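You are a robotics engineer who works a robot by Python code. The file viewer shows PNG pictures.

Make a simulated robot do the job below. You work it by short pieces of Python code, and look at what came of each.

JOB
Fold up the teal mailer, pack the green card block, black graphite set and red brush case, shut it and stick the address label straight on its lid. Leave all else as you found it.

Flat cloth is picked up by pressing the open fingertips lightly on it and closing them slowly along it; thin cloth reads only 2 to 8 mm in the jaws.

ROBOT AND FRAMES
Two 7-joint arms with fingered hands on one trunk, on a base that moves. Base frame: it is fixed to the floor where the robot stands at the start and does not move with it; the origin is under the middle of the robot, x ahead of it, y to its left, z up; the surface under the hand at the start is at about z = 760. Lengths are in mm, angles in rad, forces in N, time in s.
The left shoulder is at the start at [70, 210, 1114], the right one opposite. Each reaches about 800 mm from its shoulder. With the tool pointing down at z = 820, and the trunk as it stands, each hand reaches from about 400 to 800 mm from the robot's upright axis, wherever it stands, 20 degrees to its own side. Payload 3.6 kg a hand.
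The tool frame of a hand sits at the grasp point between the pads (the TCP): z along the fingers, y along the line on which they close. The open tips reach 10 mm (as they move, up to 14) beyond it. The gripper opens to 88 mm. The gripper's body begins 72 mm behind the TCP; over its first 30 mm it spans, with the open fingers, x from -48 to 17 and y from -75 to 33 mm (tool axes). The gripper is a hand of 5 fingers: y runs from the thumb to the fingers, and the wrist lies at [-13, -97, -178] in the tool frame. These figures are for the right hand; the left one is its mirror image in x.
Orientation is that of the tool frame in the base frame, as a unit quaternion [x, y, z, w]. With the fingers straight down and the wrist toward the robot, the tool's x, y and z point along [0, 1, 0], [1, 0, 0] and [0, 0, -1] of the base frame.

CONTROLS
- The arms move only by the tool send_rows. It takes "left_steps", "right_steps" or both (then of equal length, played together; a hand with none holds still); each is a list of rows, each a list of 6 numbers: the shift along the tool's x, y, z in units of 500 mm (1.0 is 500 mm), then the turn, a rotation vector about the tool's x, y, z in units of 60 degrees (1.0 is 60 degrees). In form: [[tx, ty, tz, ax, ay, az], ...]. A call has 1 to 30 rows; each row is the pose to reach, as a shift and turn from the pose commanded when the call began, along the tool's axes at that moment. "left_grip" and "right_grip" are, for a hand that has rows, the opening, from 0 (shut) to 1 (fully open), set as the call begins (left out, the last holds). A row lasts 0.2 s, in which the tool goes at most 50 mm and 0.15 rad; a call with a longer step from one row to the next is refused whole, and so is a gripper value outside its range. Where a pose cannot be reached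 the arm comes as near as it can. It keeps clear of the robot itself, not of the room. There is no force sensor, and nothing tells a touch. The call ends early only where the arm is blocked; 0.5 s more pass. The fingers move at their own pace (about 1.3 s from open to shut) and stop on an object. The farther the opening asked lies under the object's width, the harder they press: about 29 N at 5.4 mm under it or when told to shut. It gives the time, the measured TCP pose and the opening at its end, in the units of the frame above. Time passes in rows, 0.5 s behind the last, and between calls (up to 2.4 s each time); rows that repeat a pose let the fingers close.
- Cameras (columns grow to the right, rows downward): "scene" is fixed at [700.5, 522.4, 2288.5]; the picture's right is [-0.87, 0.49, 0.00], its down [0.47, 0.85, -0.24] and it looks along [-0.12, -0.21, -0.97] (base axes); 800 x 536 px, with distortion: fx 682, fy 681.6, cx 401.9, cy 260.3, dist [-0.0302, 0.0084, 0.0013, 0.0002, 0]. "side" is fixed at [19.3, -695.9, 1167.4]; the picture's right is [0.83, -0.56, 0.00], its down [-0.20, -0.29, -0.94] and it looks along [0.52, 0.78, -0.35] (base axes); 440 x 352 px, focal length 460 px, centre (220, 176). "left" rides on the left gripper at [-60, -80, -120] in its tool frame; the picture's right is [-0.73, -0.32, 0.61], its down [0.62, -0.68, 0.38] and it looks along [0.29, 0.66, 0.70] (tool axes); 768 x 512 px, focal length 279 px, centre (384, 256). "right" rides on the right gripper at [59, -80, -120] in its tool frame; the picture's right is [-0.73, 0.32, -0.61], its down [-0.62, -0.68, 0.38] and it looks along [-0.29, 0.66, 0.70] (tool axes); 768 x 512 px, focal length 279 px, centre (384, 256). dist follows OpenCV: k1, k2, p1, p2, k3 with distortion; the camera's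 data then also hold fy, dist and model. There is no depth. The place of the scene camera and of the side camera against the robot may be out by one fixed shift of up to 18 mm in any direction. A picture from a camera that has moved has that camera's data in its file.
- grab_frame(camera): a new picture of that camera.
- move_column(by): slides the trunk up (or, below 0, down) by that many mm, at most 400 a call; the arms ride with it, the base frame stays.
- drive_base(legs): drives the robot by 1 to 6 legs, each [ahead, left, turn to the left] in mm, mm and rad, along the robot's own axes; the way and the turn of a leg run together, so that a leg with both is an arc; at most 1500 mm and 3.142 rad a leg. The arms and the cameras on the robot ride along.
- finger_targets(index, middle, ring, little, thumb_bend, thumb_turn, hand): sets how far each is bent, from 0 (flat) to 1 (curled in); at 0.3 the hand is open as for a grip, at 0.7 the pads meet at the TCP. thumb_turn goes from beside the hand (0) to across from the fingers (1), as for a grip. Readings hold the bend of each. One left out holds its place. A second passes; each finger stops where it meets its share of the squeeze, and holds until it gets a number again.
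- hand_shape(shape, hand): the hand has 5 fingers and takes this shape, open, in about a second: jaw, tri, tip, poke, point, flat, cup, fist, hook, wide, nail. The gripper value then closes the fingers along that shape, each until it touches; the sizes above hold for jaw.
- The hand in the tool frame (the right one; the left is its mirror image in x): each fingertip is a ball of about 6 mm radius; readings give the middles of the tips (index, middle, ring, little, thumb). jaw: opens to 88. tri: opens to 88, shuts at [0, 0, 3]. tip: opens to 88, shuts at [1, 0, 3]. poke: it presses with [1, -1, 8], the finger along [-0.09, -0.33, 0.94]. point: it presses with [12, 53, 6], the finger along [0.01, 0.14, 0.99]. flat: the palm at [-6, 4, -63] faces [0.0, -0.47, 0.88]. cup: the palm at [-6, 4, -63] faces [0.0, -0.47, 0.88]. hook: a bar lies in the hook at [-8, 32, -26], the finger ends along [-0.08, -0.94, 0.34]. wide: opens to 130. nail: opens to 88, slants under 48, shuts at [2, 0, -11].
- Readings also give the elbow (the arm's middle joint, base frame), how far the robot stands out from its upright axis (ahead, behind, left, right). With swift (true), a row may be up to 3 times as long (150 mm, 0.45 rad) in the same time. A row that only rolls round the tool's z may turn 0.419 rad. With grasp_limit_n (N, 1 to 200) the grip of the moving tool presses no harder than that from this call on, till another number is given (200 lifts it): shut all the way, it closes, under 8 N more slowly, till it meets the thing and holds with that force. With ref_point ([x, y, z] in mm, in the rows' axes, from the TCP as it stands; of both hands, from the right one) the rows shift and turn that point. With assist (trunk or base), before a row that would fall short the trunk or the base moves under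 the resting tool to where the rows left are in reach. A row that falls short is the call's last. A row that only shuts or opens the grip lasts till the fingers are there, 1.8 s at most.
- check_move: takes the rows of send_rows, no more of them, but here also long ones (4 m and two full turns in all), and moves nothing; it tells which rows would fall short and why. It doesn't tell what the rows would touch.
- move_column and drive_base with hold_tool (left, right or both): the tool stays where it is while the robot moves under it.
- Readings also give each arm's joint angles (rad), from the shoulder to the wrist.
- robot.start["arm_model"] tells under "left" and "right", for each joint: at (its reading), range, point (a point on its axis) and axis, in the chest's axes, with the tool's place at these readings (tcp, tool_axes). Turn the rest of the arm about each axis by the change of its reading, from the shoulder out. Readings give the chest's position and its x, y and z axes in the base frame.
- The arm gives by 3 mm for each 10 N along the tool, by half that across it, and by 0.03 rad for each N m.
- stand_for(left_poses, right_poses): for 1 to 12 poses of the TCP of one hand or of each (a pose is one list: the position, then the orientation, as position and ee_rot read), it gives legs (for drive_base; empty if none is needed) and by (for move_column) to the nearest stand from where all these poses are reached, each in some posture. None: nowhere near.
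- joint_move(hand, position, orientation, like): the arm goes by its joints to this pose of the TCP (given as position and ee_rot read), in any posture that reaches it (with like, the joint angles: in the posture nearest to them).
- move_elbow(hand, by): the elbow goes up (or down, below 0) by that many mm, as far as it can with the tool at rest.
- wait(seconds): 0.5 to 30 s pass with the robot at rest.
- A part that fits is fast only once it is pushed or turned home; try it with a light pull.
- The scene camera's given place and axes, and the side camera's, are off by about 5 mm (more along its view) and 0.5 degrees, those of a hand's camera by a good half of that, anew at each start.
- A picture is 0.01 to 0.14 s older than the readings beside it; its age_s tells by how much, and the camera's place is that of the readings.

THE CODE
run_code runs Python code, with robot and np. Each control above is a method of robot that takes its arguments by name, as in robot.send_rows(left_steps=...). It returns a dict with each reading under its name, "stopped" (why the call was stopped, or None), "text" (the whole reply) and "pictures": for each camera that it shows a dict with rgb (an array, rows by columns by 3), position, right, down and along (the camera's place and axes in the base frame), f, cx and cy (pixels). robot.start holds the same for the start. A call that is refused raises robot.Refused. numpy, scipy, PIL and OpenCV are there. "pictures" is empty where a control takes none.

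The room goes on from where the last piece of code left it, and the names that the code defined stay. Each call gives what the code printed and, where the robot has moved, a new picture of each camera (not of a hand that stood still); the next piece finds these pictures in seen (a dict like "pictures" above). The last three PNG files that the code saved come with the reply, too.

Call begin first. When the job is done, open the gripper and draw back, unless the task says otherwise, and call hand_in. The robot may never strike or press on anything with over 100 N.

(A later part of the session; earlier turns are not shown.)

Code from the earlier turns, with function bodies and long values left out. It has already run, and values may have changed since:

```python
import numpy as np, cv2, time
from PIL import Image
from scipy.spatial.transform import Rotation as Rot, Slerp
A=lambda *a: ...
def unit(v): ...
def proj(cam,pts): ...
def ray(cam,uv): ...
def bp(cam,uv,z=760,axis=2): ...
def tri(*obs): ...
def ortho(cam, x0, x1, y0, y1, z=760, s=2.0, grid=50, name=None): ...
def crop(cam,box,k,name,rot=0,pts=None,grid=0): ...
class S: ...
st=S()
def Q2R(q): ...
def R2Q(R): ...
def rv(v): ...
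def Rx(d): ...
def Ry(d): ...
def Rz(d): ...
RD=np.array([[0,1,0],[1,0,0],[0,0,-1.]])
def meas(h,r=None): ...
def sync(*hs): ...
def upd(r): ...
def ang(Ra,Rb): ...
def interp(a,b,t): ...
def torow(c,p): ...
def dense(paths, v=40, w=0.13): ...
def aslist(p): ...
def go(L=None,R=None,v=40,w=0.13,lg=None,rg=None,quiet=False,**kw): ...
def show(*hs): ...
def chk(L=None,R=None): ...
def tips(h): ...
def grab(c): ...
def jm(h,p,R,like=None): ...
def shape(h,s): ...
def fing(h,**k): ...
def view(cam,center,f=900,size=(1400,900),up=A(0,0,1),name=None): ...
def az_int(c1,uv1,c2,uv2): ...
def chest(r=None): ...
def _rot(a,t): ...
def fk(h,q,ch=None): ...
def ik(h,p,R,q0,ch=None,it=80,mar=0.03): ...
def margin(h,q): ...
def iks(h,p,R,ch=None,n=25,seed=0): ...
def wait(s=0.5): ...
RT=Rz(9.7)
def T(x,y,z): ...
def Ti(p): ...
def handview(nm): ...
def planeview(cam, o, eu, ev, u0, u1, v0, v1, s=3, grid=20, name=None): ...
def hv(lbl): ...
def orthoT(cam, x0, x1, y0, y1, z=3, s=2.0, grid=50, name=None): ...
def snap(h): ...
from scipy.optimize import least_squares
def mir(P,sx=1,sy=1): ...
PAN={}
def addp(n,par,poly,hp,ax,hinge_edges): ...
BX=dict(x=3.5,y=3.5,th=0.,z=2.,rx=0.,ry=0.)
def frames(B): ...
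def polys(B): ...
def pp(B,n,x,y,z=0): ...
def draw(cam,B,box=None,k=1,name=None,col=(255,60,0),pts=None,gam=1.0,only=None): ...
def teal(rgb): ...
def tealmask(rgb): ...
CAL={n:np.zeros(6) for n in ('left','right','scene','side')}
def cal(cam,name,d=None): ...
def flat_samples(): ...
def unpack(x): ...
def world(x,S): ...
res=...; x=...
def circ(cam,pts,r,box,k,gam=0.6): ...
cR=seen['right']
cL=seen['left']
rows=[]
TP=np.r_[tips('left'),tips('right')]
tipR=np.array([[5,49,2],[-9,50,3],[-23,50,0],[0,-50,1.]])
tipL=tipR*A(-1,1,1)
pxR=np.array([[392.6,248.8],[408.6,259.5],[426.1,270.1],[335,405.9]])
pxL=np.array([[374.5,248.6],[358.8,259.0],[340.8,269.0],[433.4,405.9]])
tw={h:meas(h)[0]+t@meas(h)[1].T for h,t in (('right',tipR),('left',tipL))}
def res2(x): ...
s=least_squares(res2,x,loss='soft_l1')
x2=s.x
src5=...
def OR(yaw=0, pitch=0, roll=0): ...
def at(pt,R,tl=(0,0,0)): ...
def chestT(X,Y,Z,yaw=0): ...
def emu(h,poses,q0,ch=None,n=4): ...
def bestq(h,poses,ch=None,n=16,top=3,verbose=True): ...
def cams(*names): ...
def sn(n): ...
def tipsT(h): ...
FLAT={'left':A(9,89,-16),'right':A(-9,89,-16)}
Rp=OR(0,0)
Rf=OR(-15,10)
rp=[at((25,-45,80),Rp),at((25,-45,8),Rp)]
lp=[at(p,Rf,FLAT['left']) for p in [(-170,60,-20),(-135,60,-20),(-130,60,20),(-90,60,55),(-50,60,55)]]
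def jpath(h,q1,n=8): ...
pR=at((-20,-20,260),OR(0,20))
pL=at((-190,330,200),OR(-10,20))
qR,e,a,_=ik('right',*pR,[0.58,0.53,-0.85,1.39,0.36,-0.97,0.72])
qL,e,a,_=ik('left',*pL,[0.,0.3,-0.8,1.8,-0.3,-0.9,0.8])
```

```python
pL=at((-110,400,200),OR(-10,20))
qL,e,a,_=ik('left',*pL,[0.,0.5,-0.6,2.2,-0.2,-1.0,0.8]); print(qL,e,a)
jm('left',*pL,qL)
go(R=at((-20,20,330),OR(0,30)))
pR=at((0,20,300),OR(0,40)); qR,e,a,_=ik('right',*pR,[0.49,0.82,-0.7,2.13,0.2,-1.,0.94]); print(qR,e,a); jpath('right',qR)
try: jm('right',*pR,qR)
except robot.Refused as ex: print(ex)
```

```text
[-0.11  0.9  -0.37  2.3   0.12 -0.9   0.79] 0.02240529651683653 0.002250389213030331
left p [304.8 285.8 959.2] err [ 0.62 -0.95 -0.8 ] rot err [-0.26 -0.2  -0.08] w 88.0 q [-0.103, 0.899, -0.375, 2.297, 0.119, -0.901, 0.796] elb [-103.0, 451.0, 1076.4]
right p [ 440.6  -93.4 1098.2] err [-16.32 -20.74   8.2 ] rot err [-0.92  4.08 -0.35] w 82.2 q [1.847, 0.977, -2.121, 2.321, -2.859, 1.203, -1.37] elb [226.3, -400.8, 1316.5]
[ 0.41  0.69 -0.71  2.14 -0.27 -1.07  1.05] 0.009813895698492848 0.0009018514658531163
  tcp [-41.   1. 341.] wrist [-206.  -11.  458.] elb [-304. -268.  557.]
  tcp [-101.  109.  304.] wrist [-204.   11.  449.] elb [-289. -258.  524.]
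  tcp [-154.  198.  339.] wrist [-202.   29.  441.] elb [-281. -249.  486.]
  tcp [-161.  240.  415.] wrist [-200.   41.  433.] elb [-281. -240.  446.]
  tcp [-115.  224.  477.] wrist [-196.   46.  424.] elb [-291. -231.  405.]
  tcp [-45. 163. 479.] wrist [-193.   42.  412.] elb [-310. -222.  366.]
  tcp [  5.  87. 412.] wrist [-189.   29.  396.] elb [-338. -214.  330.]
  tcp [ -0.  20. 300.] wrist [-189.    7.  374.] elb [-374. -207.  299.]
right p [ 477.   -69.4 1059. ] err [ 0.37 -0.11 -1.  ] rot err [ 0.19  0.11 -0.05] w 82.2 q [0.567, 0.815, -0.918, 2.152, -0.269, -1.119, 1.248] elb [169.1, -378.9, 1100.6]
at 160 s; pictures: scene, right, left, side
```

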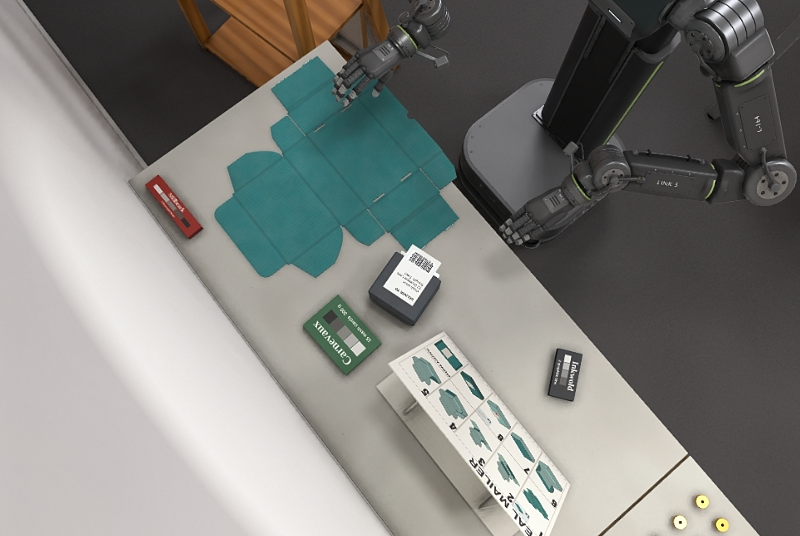

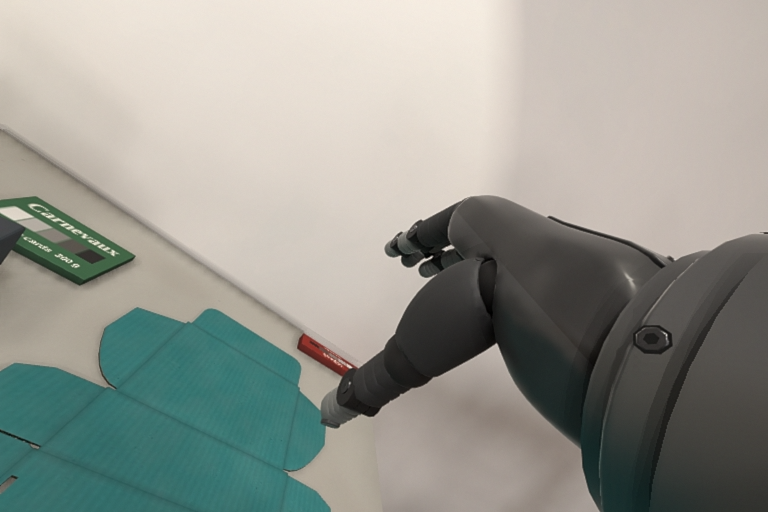

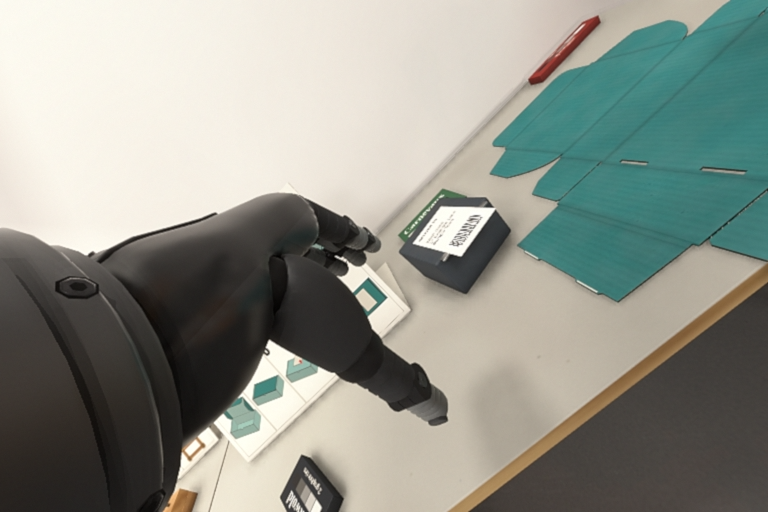

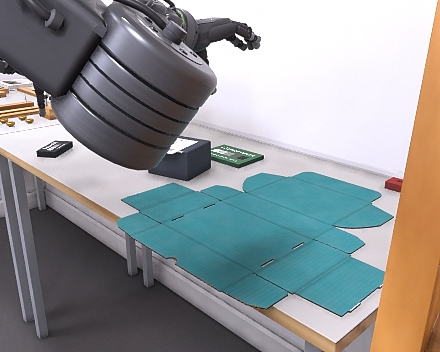

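```python
KEYS=('time_s','left_','right_','trunk travel','robot x','stands out','chest ')
def extra(r): return [l for l in r['text'].split('\n') if l.strip() and not l.startswith(KEYS)]
def go(L=None,R=None,v=40,w=0.13,lg=None,rg=None,quiet=False,hold=0,**kw):
    paths={}
    if L is not None: paths['left']=aslist(L)
    if R is not None: paths['right']=aslist(R)
    if lg is not None and L is None: paths['left']=[st.cmd['left']]
    if rg is not None and R is None: paths['right']=[st.cmd['right']]
    n=max(len(p) for p in paths.values())+hold
    for h in paths: paths[h]=paths[h]+[paths[h][-1]]*(n-len(paths[h]))
    D=dense(paths,v,w); N=len(next(iter(D.values()))); i=0; ok=True
    while i<N:
        j=min(N,i+30)
        while any(max(ang(st.cmd[h][1],p[1]) for p in D[h][i:j])>2.9 for h in D) and j>i+1: j-=1
        a=dict(kw)
        for h in D: a[h+'_steps']=[torow(st.cmd[h],p) for p in D[h][i:j]]
        c=robot.check_move(**{k_:v_ for k_,v_ in a.items() if k_.endswith('_steps')})['text']
        if 'fall short' in c and not kw.get('assist'):
            raise RuntimeError('not sent (rows %d..%d of %d): '%(i,j,N)+c.split('fingertips at')[0])
        if i==0:
            if lg is not None: a['left_grip']=lg
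            if rg is not None: a['right_grip']=rg
        r=upd(robot.send_rows(**a)); ex=extra(r)
        for h in D: st.cmd[h]=D[h][j-1]
        if ex: print('NOTE',ex)
        if r.get('stopped') or any('short' in l for l in ex):
            wait()
            for h in D: print(h,'aim',Ti(st.cmd[h][0]),'is',Ti(meas(h)[0])); sync(h)
            raise RuntimeError('move ended early')
        i=j
    if not quiet: show(*D)
    return ok
def show(*hs):
    for h in hs or ('left','right'):
        p,R=meas(h); c=st.cmd[h]
        print(h,'T',np.round(Ti(p),1),'err',np.round((p-c[0])@RT,1),'rot',np.round(np.degrees(Rot.from_matrix(R@c[1].T).as_rotvec())@RT,1),'w',st.last[h+'_grip_width'],'q',np.array(st.last[h+'_joint angles']),'elb',np.round(Ti(st.last[h+'_elbow'])))
def elbow(h,by):
    r=upd(robot.move_elbow(hand=h,by=by)); print(extra(r)); show(h)
go(R=at((25,-45,60),OR(0,0)),rg=1.0)
elbow('right',-40)
for z in [30,18,15,13,12,11,10,9,8]:
    go(R=at((25,-45,z),OR(0,0)),quiet=True,v=15); wait()
    print(z,np.round(Ti(meas('right')[0]),1),np.round(tipsT('right')[:,2],1),np.array(st.last['right_fingertips'])[[0,1,4],1:].ravel())
```

```text
NOTE ["right joints allow a turn about the tool's z of: [0.873, -0.524]"]
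right T [ 24.9 -46.4  60.7] err [-0.1 -1.4  0.7] rot [0.2 0.1 0.3] w 82.2 q [ 0.7   0.66 -1.1   1.34  0.47 -0.8   0.84] elb [-316. -196.  332.]
[]
right T [ 25.6 -43.3  60.7] err [0.6 1.7 0.7] rot [0.2 0.1 0.3] w 82.2 q [ 0.52  0.55 -0.74  1.34  0.39 -0.89  0.59] elb [-340. -170.  292.]
NOTE ["right joints allow a turn about the tool's z of: [1.571, -1.222]"]
30 [ 25.3 -45.2  29.7] [26.7 25.7 30.4 45.8 28.5] [ 47.    3.   50.1   4.  -50.8   1.2]
NOTE ["right joints allow a turn about the tool's z of: [1.396, -1.047]"]
18 [ 24.9 -45.5  17.6] [14.6 13.6 18.3 33.7 16.4] [ 47.    3.   50.1   4.  -50.8   1.2]
NOTE ["right joints allow a turn about the tool's z of: [1.396, -1.047]"]
15 [ 25.  -45.2  15.3] [12.3 11.3 16.  31.4 14.1] [ 47.    3.   50.1   4.  -50.8   1.2]
NOTE ["right joints allow a turn about the tool's z of: [1.396, -1.047]"]
13 [ 25.7 -44.1  13.4] [10.4  9.4 14.1 29.5 12.2] [ 47.    3.   50.1   4.  -50.8   1.2]
NOTE ["right joints allow a turn about the tool's z of: [1.396, -1.047]"]
12 [ 26.2 -44.3  11.8] [ 8.9  7.9 12.6 28.  10.5] [ 47.    3.   50.1   4.  -50.8   1.2]
NOTE ["right joints allow a turn about the tool's z of: [1.396, -1.047]"]
11 [ 27.1 -44.   10.8] [ 8.2  7.2 12.  27.4  9.2] [ 47.    3.   50.1   4.  -50.8   1.2]
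NOTE ["right joints allow a turn about the tool's z of: [1.396, -1.047]"]
10 [ 25.6 -44.3  11.7] [ 9.2  8.3 13.1 28.5  9.9] [ 47.    3.   50.1   4.  -50.8   1.2]
NOTE ["right joints allow a turn about the tool's z of: [1.396, -1.047]"]
9 [ 25.4 -44.1  11.6] [ 9.3  8.4 13.2 28.6  9.6] [ 47.    3.   50.1   4.  -50.8   1.2]
NOTE ["right joints allow a turn about the tool's z of: [1.396, -1.047]"]
8 [ 24.5 -44.   10.3] [ 8.   7.  11.9 27.3  8.3] [ 47.    3.   51.    4.1 -50.8   1.2]
at 173 s; pictures: scene, right, side
```

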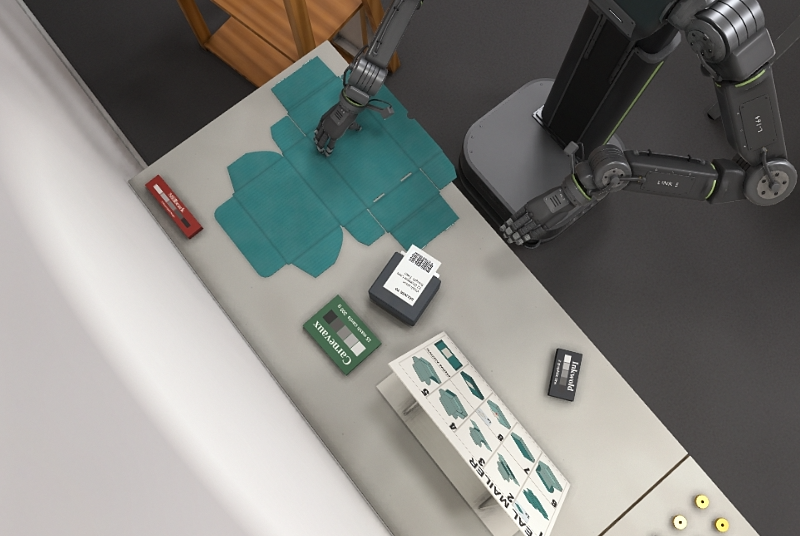

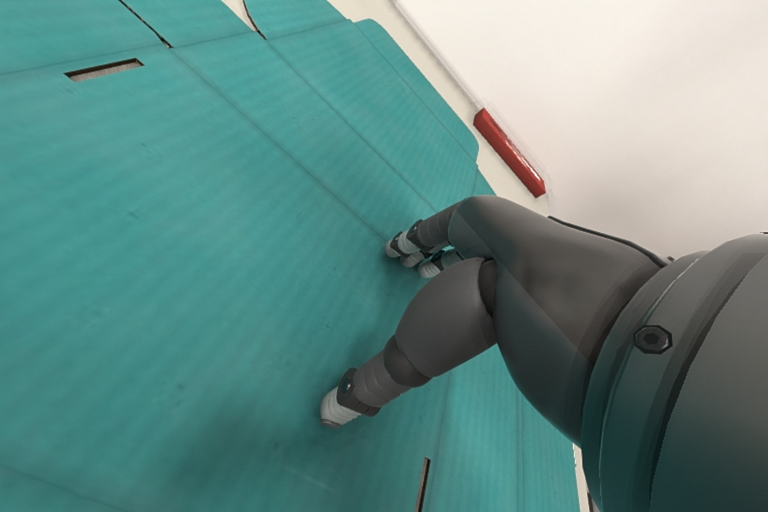

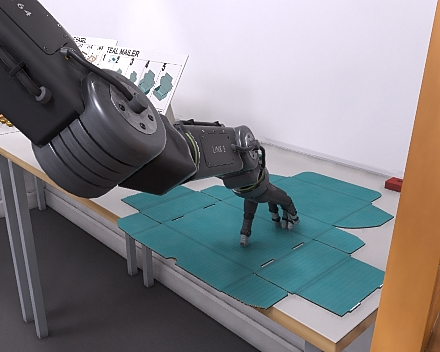

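```python
KEYS=KEYS+('left joints allow','right joints allow')
BX['z']=2.5
shape('left','flat')
Rf=OR(-15,10)
go(L=[at((-160,250,150),Rf,FLAT['left']),at((-190,90,60),Rf,FLAT['left']),at((-180,60,-28),Rf,FLAT['left'])])
print(st.last['left_fingertips']); 
go(L=at((-134,60,-25),Rf,FLAT['left']),v=15); print(tipsT('left'))
```

```text
left T [-266.8   74.2  -58.7] err [-2.5  0.9  0.5] rot [-0.1 -0.2  0. ] w 0.1 q [-0.12 -0.04 -1.04  1.29 -0.95 -0.82  1.25] elb [-508.  356.  211.]
[[-10.1, 81.4, -20.0], [9.1, 89.0, -15.4], [27.5, 81.3, -19.6], [45.7, 64.1, -30.7], [-34.1, 47.7, -40.3]]
left T [-218.6   73.6  -55.3] err [-0.3  0.3  0.9] rot [-0.1  0.  -0.1] w 0.1 q [ 0.05 -0.03 -1.11  1.23 -0.79 -0.84  1.27] elb [-461.  359.  214.]
[[-147.18   43.94  -21.47]
 [-134.19   60.32  -24.71]
 [-137.43   80.26  -21.94]
 [-150.91  102.75  -14.03]
 [-188.87   30.34   -7.28]]
at 179 s; pictures: scene, right, left, side
```

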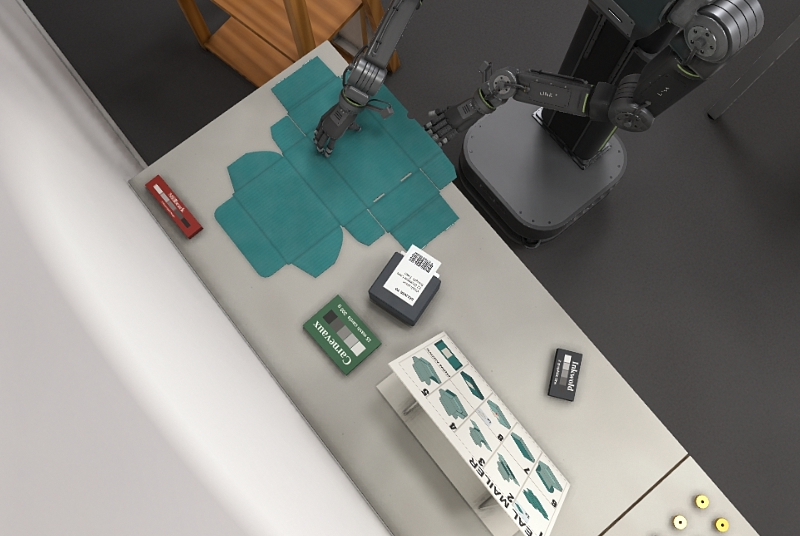

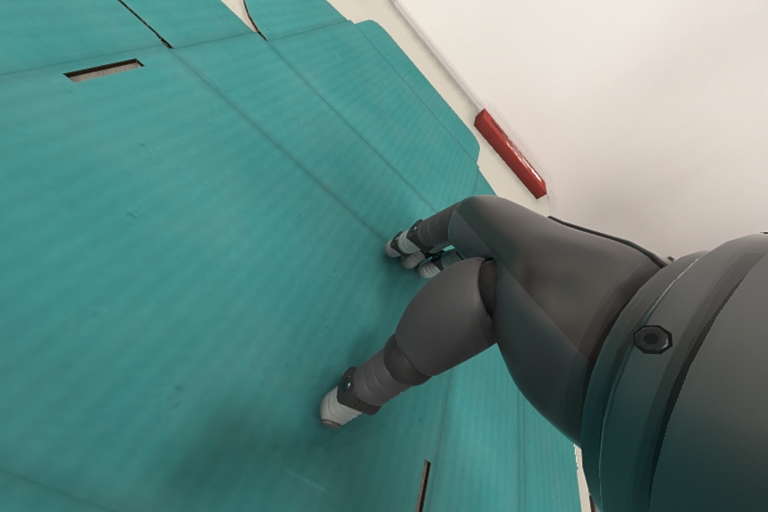

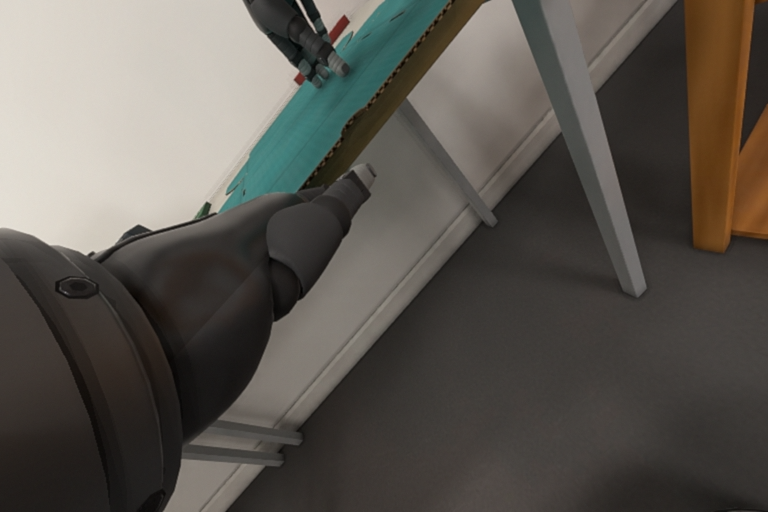

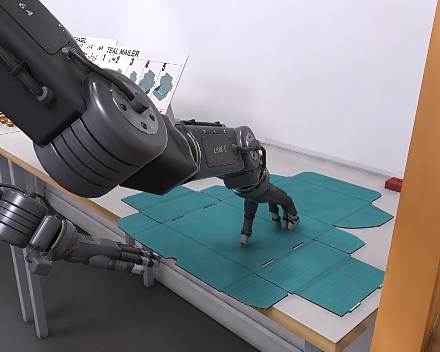

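```python
def wallpt(th,r=60,off=8.5,y=60,x0=-73.4):
    t=np.radians(th); return (x0-r*np.cos(t)-off*np.sin(t),y,2+r*np.sin(t)-off*np.cos(t))
go(L=[at(wallpt(a),Rf,FLAT['left']) for a in range(0,46,5)],v=8)
s1,=cams('side')
go(L=[at(wallpt(a),Rf,FLAT['left']) for a in range(45,9,-5)],v=8); wait(1)
s2,=cams('side')
Image.fromarray(np.hstack([draw(s1,{**BX,'f':45},(100,170,330,330),3.2),draw(s2,{**BX,'f':25},(100,170,330,330),3.2)])).save('a.png')
```

```text
left T [-206.    75.     5.2] err [ 0.1  1.7 -2. ] rot [-0.1  0.3 -0. ] w 0.1 q [ 0.05  0.02 -1.09  1.49 -0.63 -1.    1.06] elb [-460.  375.  212.]
left T [-216.7   74.4  -27.9] err [ 1.6  1.1 -0.7] rot [-0.1  0.  -0.2] w 0.1 q [ 0.03 -0.   -1.1   1.37 -0.72 -0.92  1.17] elb [-465.  371.  214.]
at 185 s; pictures: scene, left, side, a.png
```

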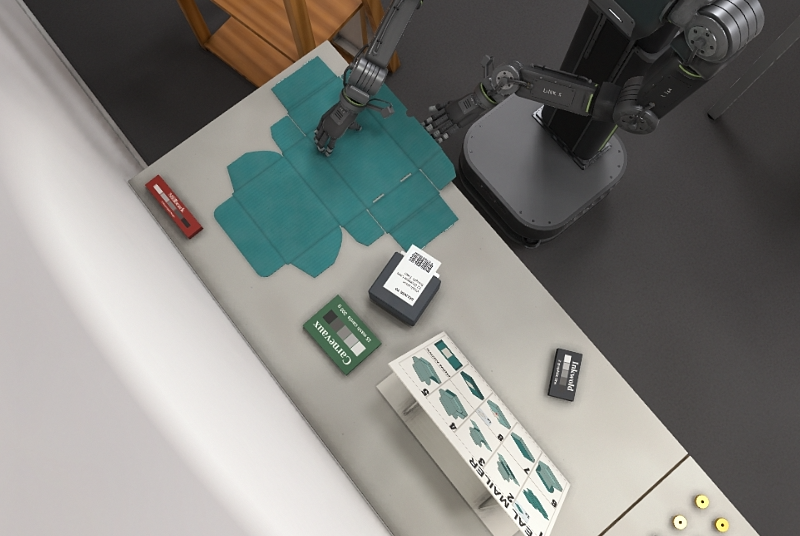

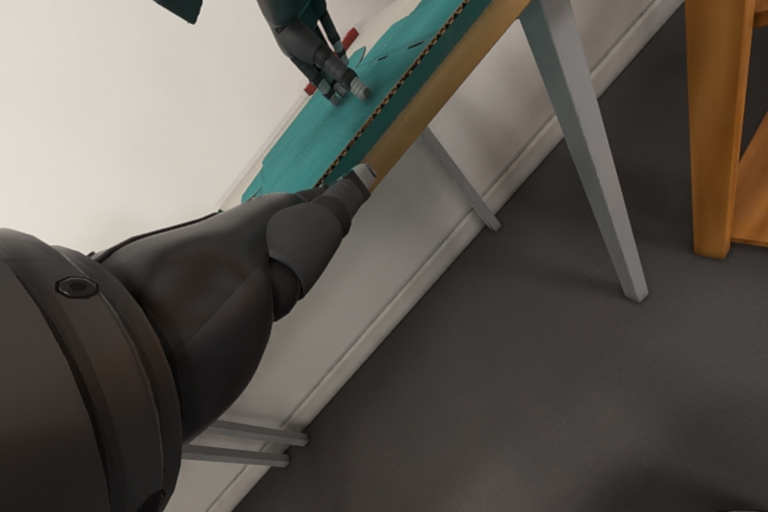

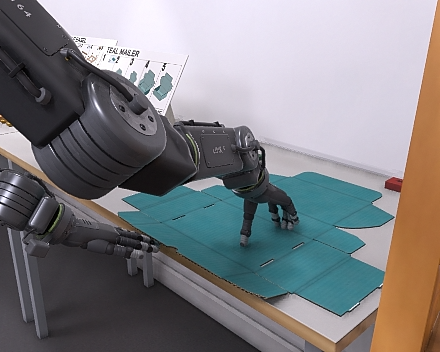

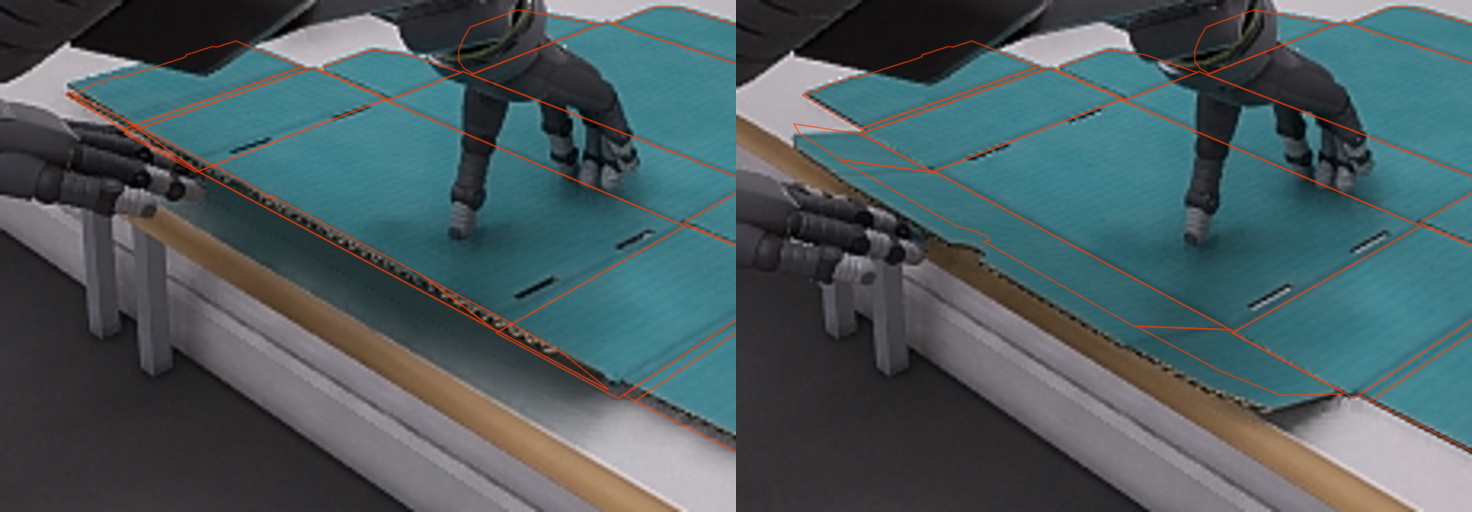

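```python
src6=r'''
NAMES=list(PAN)
def prep(cam,B,k=1.0,pad=45):
    P=np.vstack(list(polys(B).values())); uv=proj(cam,P); H,W=cam['rgb'].shape[:2]
    if (np.abs(uv)>3000).any(): box=(0,0,W,H)
    else: box=(int(max(0,uv[:,0].min()-pad)),int(max(0,uv[:,1].min()-pad)),int(min(W,uv[:,0].max()+pad)),int(min(H,uv[:,1].max()+pad)))
    rgb=cam['rgb'][box[1]:box[3],box[0]:box[2]]
    w,h=int(rgb.shape[1]*k),int(rgb.shape[0]*k); kx,ky=w/rgb.shape[1],h/rgb.shape[0]
    rgb=cv2.resize(rgb,(w,h),interpolation=cv2.INTER_AREA if k<1 else cv2.INTER_CUBIC)
    te=teal(cv2.GaussianBlur(rgb,(0,0),0.6)); g=rgb.astype(float).mean(2)
    isT=np.clip((te-0.08)/0.1,0,1); 
    ref=np.percentile(g,85)
    light=np.clip((g-95)/25,0,1)*(1-isT)
    U,V=np.meshgrid((np.arange(w)+.5)/kx+box[0],(np.arange(h)+.5)/ky+box[1])
    rays=cam['along']+((U-cam['cx'])/cam['f'])[...,None]*cam['right']+((V-cam['cy'])/cam['f'])[...,None]*cam['down']
    lg=np.log(rgb[...,1].astype(float)+rgb[...,2]+20)
    hand=np.zeros((h,w),bool)
    return dict(cam=cam,box=box,k=np.array([kx,ky]),isT=isT,light=light,rays=rays.astype(np.float32),lg=lg,shape=(h,w),tm=isT>0.9)
def clipnear(cam,P,zn=15):
    z=(P-cam['position'])@cam['along']
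    if (z>zn).all(): return P
    out=[]
    for i in range(len(P)):
        j=(i+1)%len(P)
        if z[i]>zn: out.append(P[i])
        if (z[i]>zn)!=(z[j]>zn): out.append(P[i]+(P[j]-P[i])*(zn-z[i])/(z[j]-z[i]))
    return np.array(out)
def render(pr,B):
    cam=pr['cam']; F=frames(B); h,w=pr['shape']; ID=np.zeros((h,w),np.uint8); Z=np.full((h,w),1e9,np.float32)
    for i,n in enumerate(NAMES):
        R,t=F[n]; P=clipnear(cam,PAN[n]['poly']@R.T+t)
        if len(P)<3: continue
        uv=(proj(cam,P)-pr['box'][:2])*pr['k']-.5
        x0,y0=np.clip(np.floor(uv.min(0)).astype(int),0,[w,h]); x1,y1=np.clip(np.ceil(uv.max(0)).astype(int)+1,0,[w,h])
        if x1<=x0 or y1<=y0: continue
        m=np.zeros((y1-y0,x1-x0),np.uint8); cv2.fillPoly(m,[np.round((uv-[x0,y0])*16).astype(np.int32)],1,cv2.LINE_8,4)
        nr=R[:,2].astype(np.float32); z=np.float32((t-cam['position'])@R[:,2])/(pr['rays'][y0:y1,x0:x1]@nr+1e-9)
        sel=(m>0)&(z<Z[y0:y1,x0:x1]); Z[y0:y1,x0:x1][sel]=z[sel]; ID[y0:y1,x0:x1][sel]=i+1
    return ID
def cost(prs,B,wv=12):
    c=0
    for pr in prs:
        ID=render(pr,B); m=ID>0
        cc=pr['isT'][~m].sum()+pr['light'][m].sum()+0.12*(1-pr['isT']-pr['light'])[m].sum()
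        s=m&pr['tm']; i=ID[s]; l=pr['lg'][s]; n=np.bincount(i,minlength=20); mu=np.bincount(i,l,20)/(n+1e-9)
        cc+=np.minimum(wv*(l-mu[i])**2,0.6).sum()
        c+=cc*pr.get('w',1)
    return c
def fit(cs,B,keys,span=12,rounds=3,verbose=True):
    prs=[]
    for c in cs:
        nm=c.get('name'); pr=prep(c,B,{'scene':1.5,'side':1.5}.get(nm,0.5)); prs.append(pr)
    B=dict(B); best=cost(prs,B)
    for r in range(rounds+1):
        for k_ in keys:
            sp=span/(2.2**r)*({'x':.6,'y':.6,'z':.3,'th':.25,'rx':.25,'ry':.25}.get(k_,1)); v0=B[k_]
            for d in (-1,-.66,-.33,.33,.66,1):
                c=cost(prs,{**B,k_:v0+d*sp})
                if c<best: best=c; B[k_]=v0+d*sp
    if verbose: print({k_:round(float(B[k_]),1) for k_ in keys},round(best))
    return B
def roi(cam,B,pad=12,only=None):
    uv=proj(cam,np.vstack([p for n,p in polys(B).items() if not only or n in only])); H,W=cam['rgb'].shape[:2]
    if (np.abs(uv)>3000).any(): return (0,0,W,H)
    return (int(max(0,uv[:,0].min()-pad)),int(max(0,uv[:,1].min()-pad)),int(min(W,uv[:,0].max()+pad)),int(min(H,uv[:,1].max()+pad)))
def look(cs,B,name='a.png',h=620,over=True,gam=0.8,only=None):
    ims=[]
    for c in cs:
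        b=roi(c,B,only=only); k=min(h/(b[3]-b[1]),(1560/len(cs) if len(cs)>1 else 1400)/(b[2]-b[0])); a=draw(c,B if over else None,b,k,gam=gam)
        ims.append(np.pad(a,((0,h+2-a.shape[0]),(0,4),(0,0))))
    Image.fromarray(np.hstack(ims)).save(name)
'''
open('h6.py','w').write(src6); exec(src6)
go(L=at((-190,70,10),Rf,FLAT['left']),v=15); wait(2)
cs=cams('side','scene','left'); t0=time.time()
BX=fit(cs,{**BX,'f':18},['f','x','y','th','efl','efr']); print(time.time()-t0)
look(cs[:2],BX)
```

```text
left T [-275.6   82.5  -20.1] err [-1.3 -0.8  1.1] rot [-0.2 -0.  -0.2] w 0.1 q [-0.09  0.07 -1.16  1.51 -0.81 -0.99  1.2 ] elb [-503.  388.  213.]
{'f': 7.5, 'x': 4.3, 'y': 4.7, 'th': -0.5, 'efl': 4.1, 'efr': 3.7} 15293
2.648517608642578
at 189 s; pictures: scene, left, side, a.png
```

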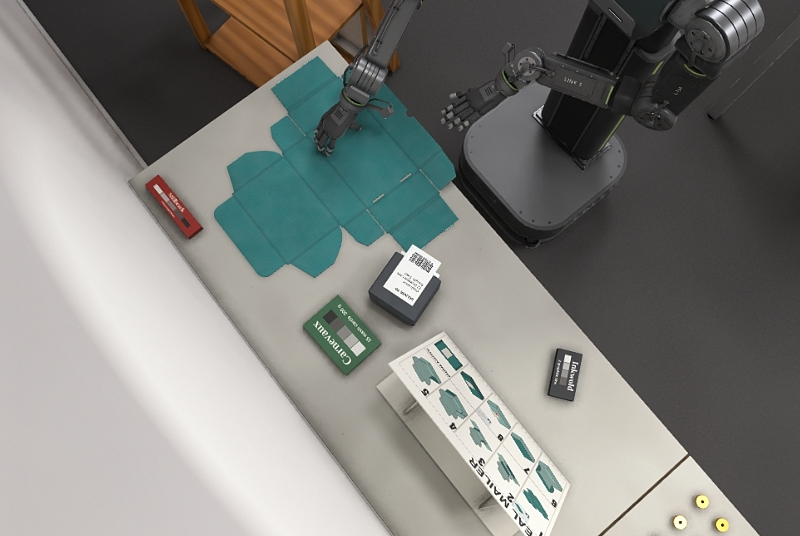

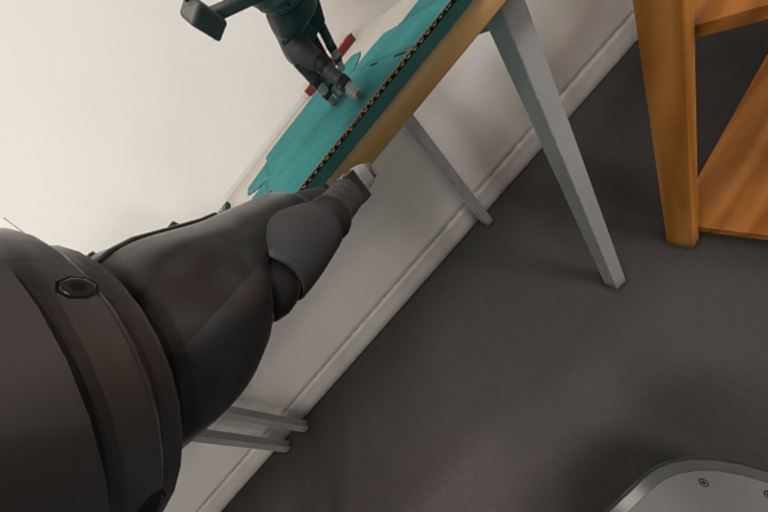

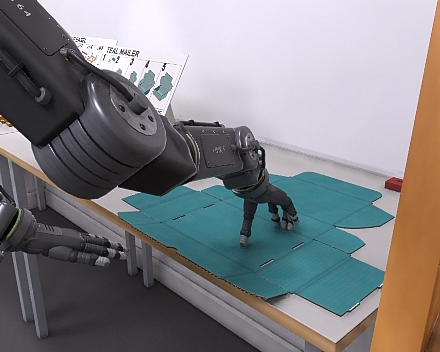

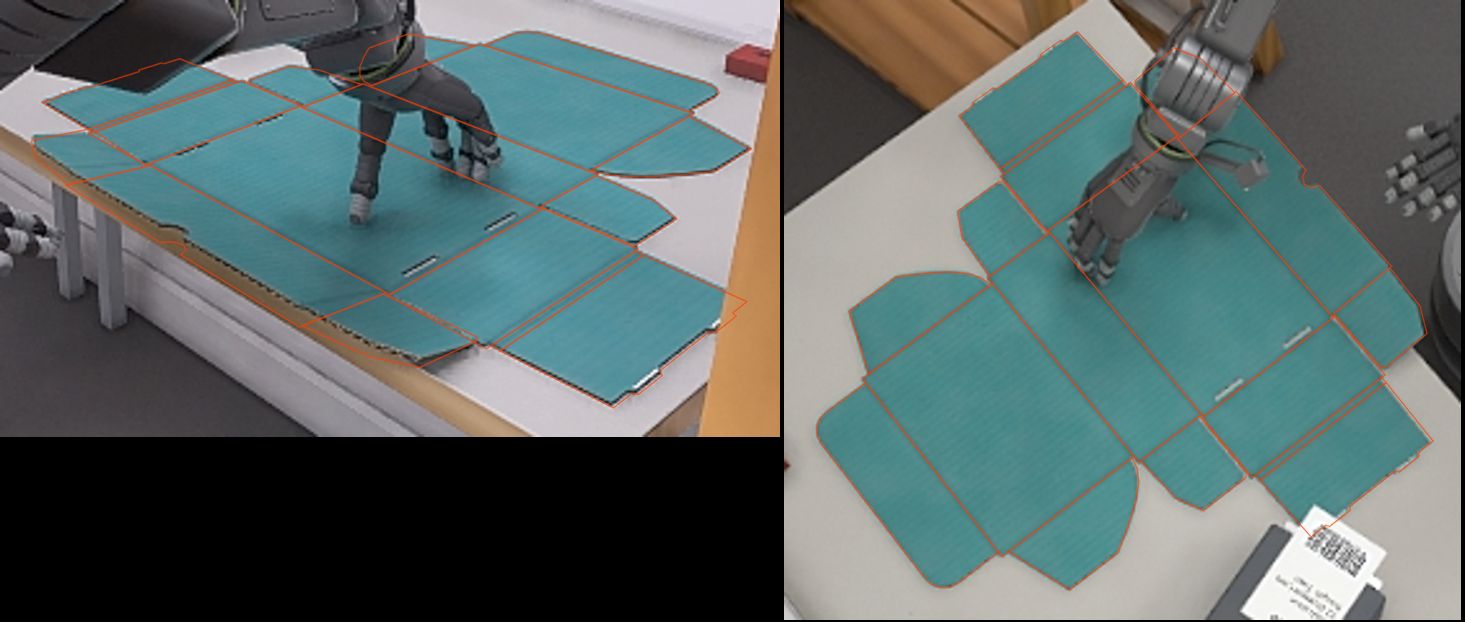

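```python
def render(pr,B):
    cam=pr['cam']; F=frames(B); h,w=pr['shape']; ID=np.zeros((h,w),np.uint8); Z=np.full((h,w),1e9,np.float32)
    for i,n in enumerate(NAMES):
        R,t=F[n]
        if (cam['position']-t)@R[:,2]<0: t=t-2.5*R[:,2]
        P=clipnear(cam,PAN[n]['poly']@R.T+t)
        if len(P)<3: continue
        uv=(proj(cam,P)-pr['box'][:2])*pr['k']-.5
        x0,y0=np.clip(np.floor(uv.min(0)).astype(int),0,[w,h]); x1,y1=np.clip(np.ceil(uv.max(0)).astype(int)+1,0,[w,h])
        if x1<=x0 or y1<=y0: continue
        m=np.zeros((y1-y0,x1-x0),np.uint8); cv2.fillPoly(m,[np.round((uv-[x0,y0])*16).astype(np.int32)],1,cv2.LINE_8,4)
        nr=R[:,2].astype(np.float32); z=np.float32((t-cam['position'])@R[:,2])/(pr['rays'][y0:y1,x0:x1]@nr+1e-9)
        sel=(m>0)&(z<Z[y0:y1,x0:x1]); Z[y0:y1,x0:x1][sel]=z[sel]; ID[y0:y1,x0:x1][sel]=i+1
    return ID
BX.update(efl=0,efr=0,x=4.1,y=4.7,th=-0.25)
BX=fit(cs,BX,['f'])
go(R=at((25,-45,5),OR(0,0)),v=5)
go(L=[at(wallpt(-3),Rf,FLAT['left'])],v=15)
go(L=[at(wallpt(a,r=58),Rf,FLAT['left']) for a in range(0,71,5)],v=8); show('right'); print(tipsT('left')[1],wallpt(70,58))
s1,=cams('side')
go(L=[at(wallpt(a,r=58),Rf,FLAT['left']) for a in range(70,101,5)],v=8); wait(); show(); print(tipsT('left')[1],wallpt(100,58))
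s2,=cams('side')
Image.fromarray(np.hstack([draw(s1,{**BX,'f':70},(100,170,330,330),3.2),draw(s2,{**BX,'f':100},(100,170,330,330),3.2)])).save('a.png')
```

```text
{'f': 8.2} 15530
right T [ 23.8 -45.7  10.2] err [-1.2 -0.7  5.2] rot [ 0.1 -1.3  0.3] w 86.6 q [ 0.5   0.47 -0.75  1.15  0.33 -0.72  0.58] elb [-337. -146.  282.]
left T [-218.1   73.   -39.1] err [-0.9 -0.3  1.7] rot [-0.2 -0.  -0.2] w 0.1 q [ 0.05 -0.01 -1.11  1.31 -0.74 -0.89  1.21] elb [-462.  368.  215.]
left T [-185.4   74.2   21. ] err [ 0.1  0.9 -1.4] rot [-0.1  0.3  0.2] w 0.1 q [ 0.09  0.01 -1.06  1.51 -0.58 -1.02  1.  ] elb [-447.  373.  214.]
right T [ 26.1 -44.1  10.8] err [1.1 0.9 5.8] rot [-0.1 -0.6 -0.2] w 79.1 q [ 0.51  0.46 -0.75  1.14  0.33 -0.73  0.58] elb [-334. -143.  280.]
[-102.27   61.07   51.31] (np.float64(-101.22455558956902), 60, np.float64(53.5950007873145))
left T [-156.6   72.4   29.4] err [-0.6 -0.8  0. ] rot [-0.1  0.1 -0.2] w 0.1 q [ 0.16 -0.01 -1.04  1.47 -0.51 -1.01  0.97] elb [-425.  369.  219.]
left T [-153.9   72.3   28.7] err [ 2.1 -1.  -0.7] rot [-0.2 -0.  -0.3] w 0.1 q [ 0.16 -0.01 -1.04  1.47 -0.51 -1.01  0.97] elb [-425.  369.  219.]
right T [ 27.3 -45.1  11.6] err [ 2.3 -0.1  6.6] rot [-0.1 -1.1 -0. ] w 77.3 q [ 0.5   0.46 -0.75  1.14  0.33 -0.72  0.59] elb [-337. -145.  279.]
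[-69.22  57.13  63.11] (np.float64(-71.69927159592181), 60, np.float64(60.594859184876974))
at 198 s; pictures: scene, right, left, side, a.png
```

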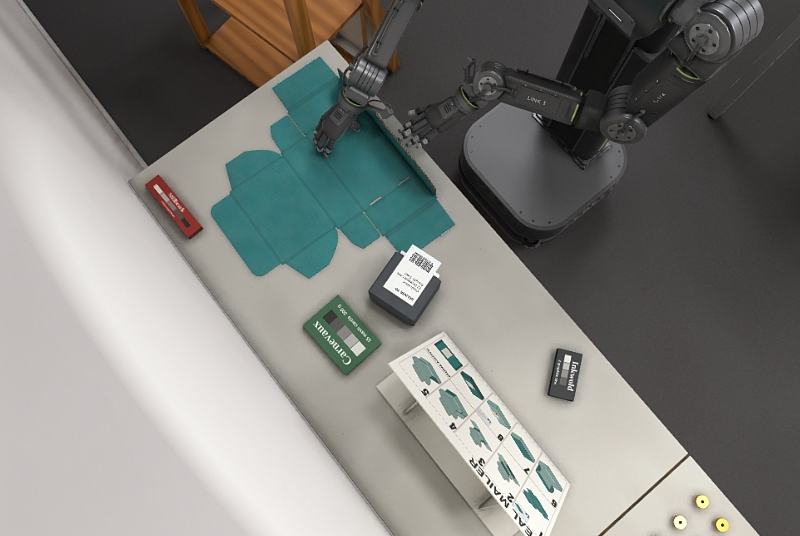

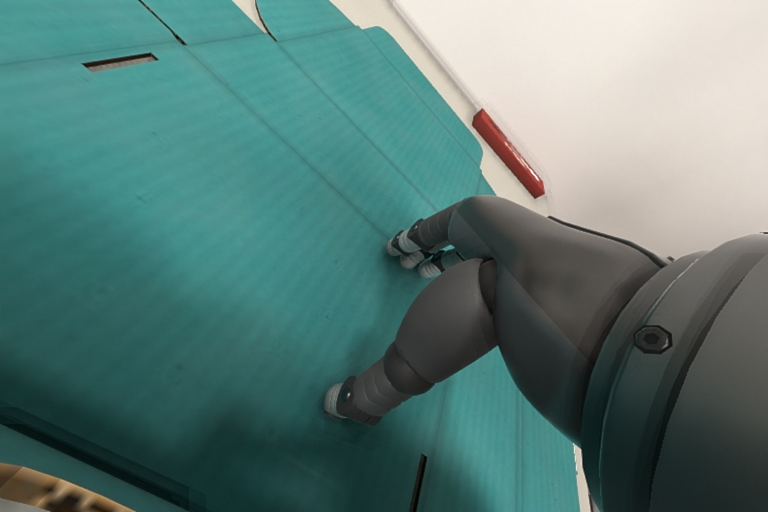

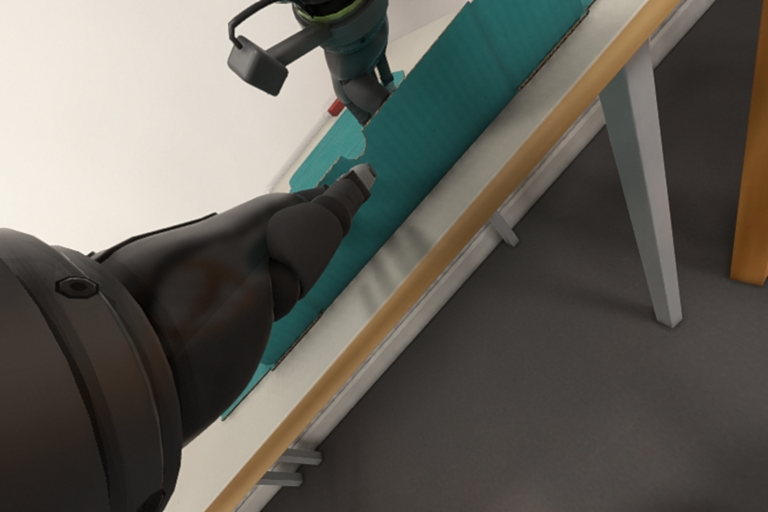

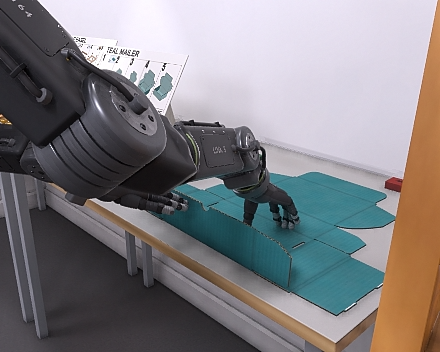

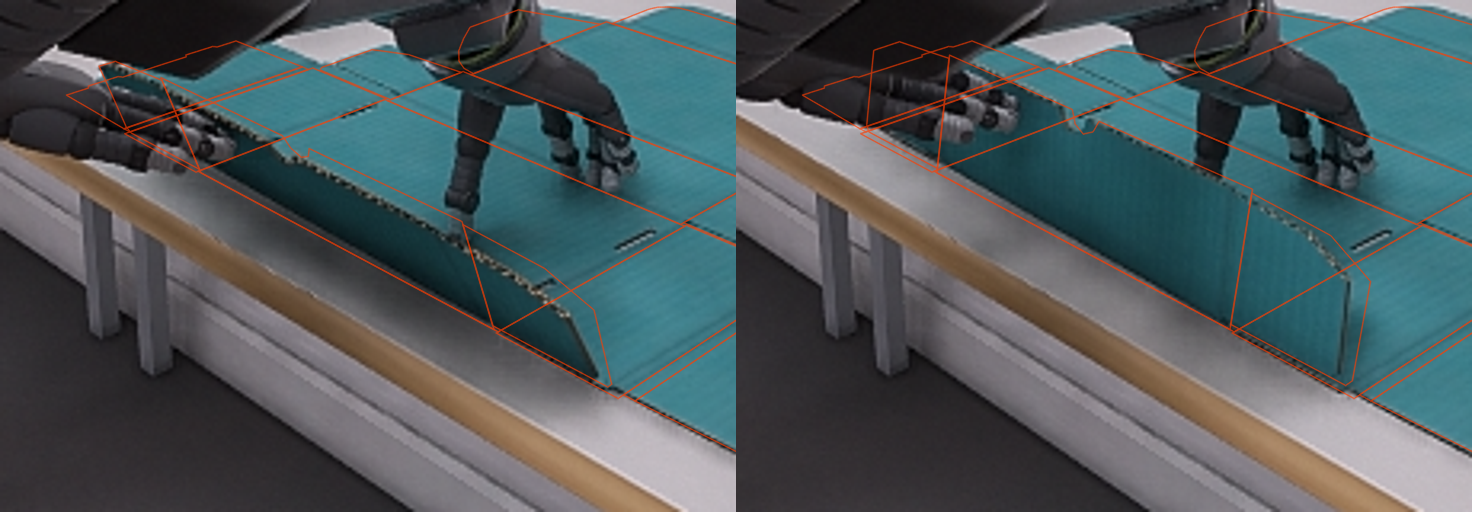

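```python
cs=[sn('side'),sn('scene'),sn('right'),sn('left')]
B1=fit(cs,{**BX,'f':92,'th':-3,'x':8},['x','y','th','f'],rounds=4); B1=fit(cs,B1,['x','y','th','f'],span=4,rounds=2)
go(L=[at(wallpt(a,r=58),Rf,FLAT['left']) for a in range(95,39,-5)]+[at((-170,60,40),Rf,FLAT['left'])],v=8); wait(1)
cs=cams('side','scene','right','left')
B2=fit(cs,{**B1,'f':60},['f','x','y','th'],rounds=4)
wait(10)
cs2=cams('side','scene','right','left')
BX=fit(cs2,B2,['f','x','y','th'],span=5,rounds=3)
look(cs2[:2],BX)
```

```text
{'x': 10.9, 'y': 7.4, 'th': -2.5, 'f': 113.6} 37361
{'x': 10.2, 'y': 7.8, 'th': -2.4, 'f': 119.4} 35885
left T [-253.9   72.5    7.4] err [ 0.4 -0.8 -1.4] rot [-0.  -0.1 -0.2] w 0.1 q [-0.04  0.04 -1.14  1.57 -0.74 -1.05  1.1 ] elb [-488.  382.  212.]
{'f': 65.8, 'x': 12.4, 'y': 7.8, 'th': -2.9} 36607
{'f': 65.4, 'x': 13.8, 'y': 8.6, 'th': -2.9} 36575
at 216 s; pictures: scene, left, side, a.png
```

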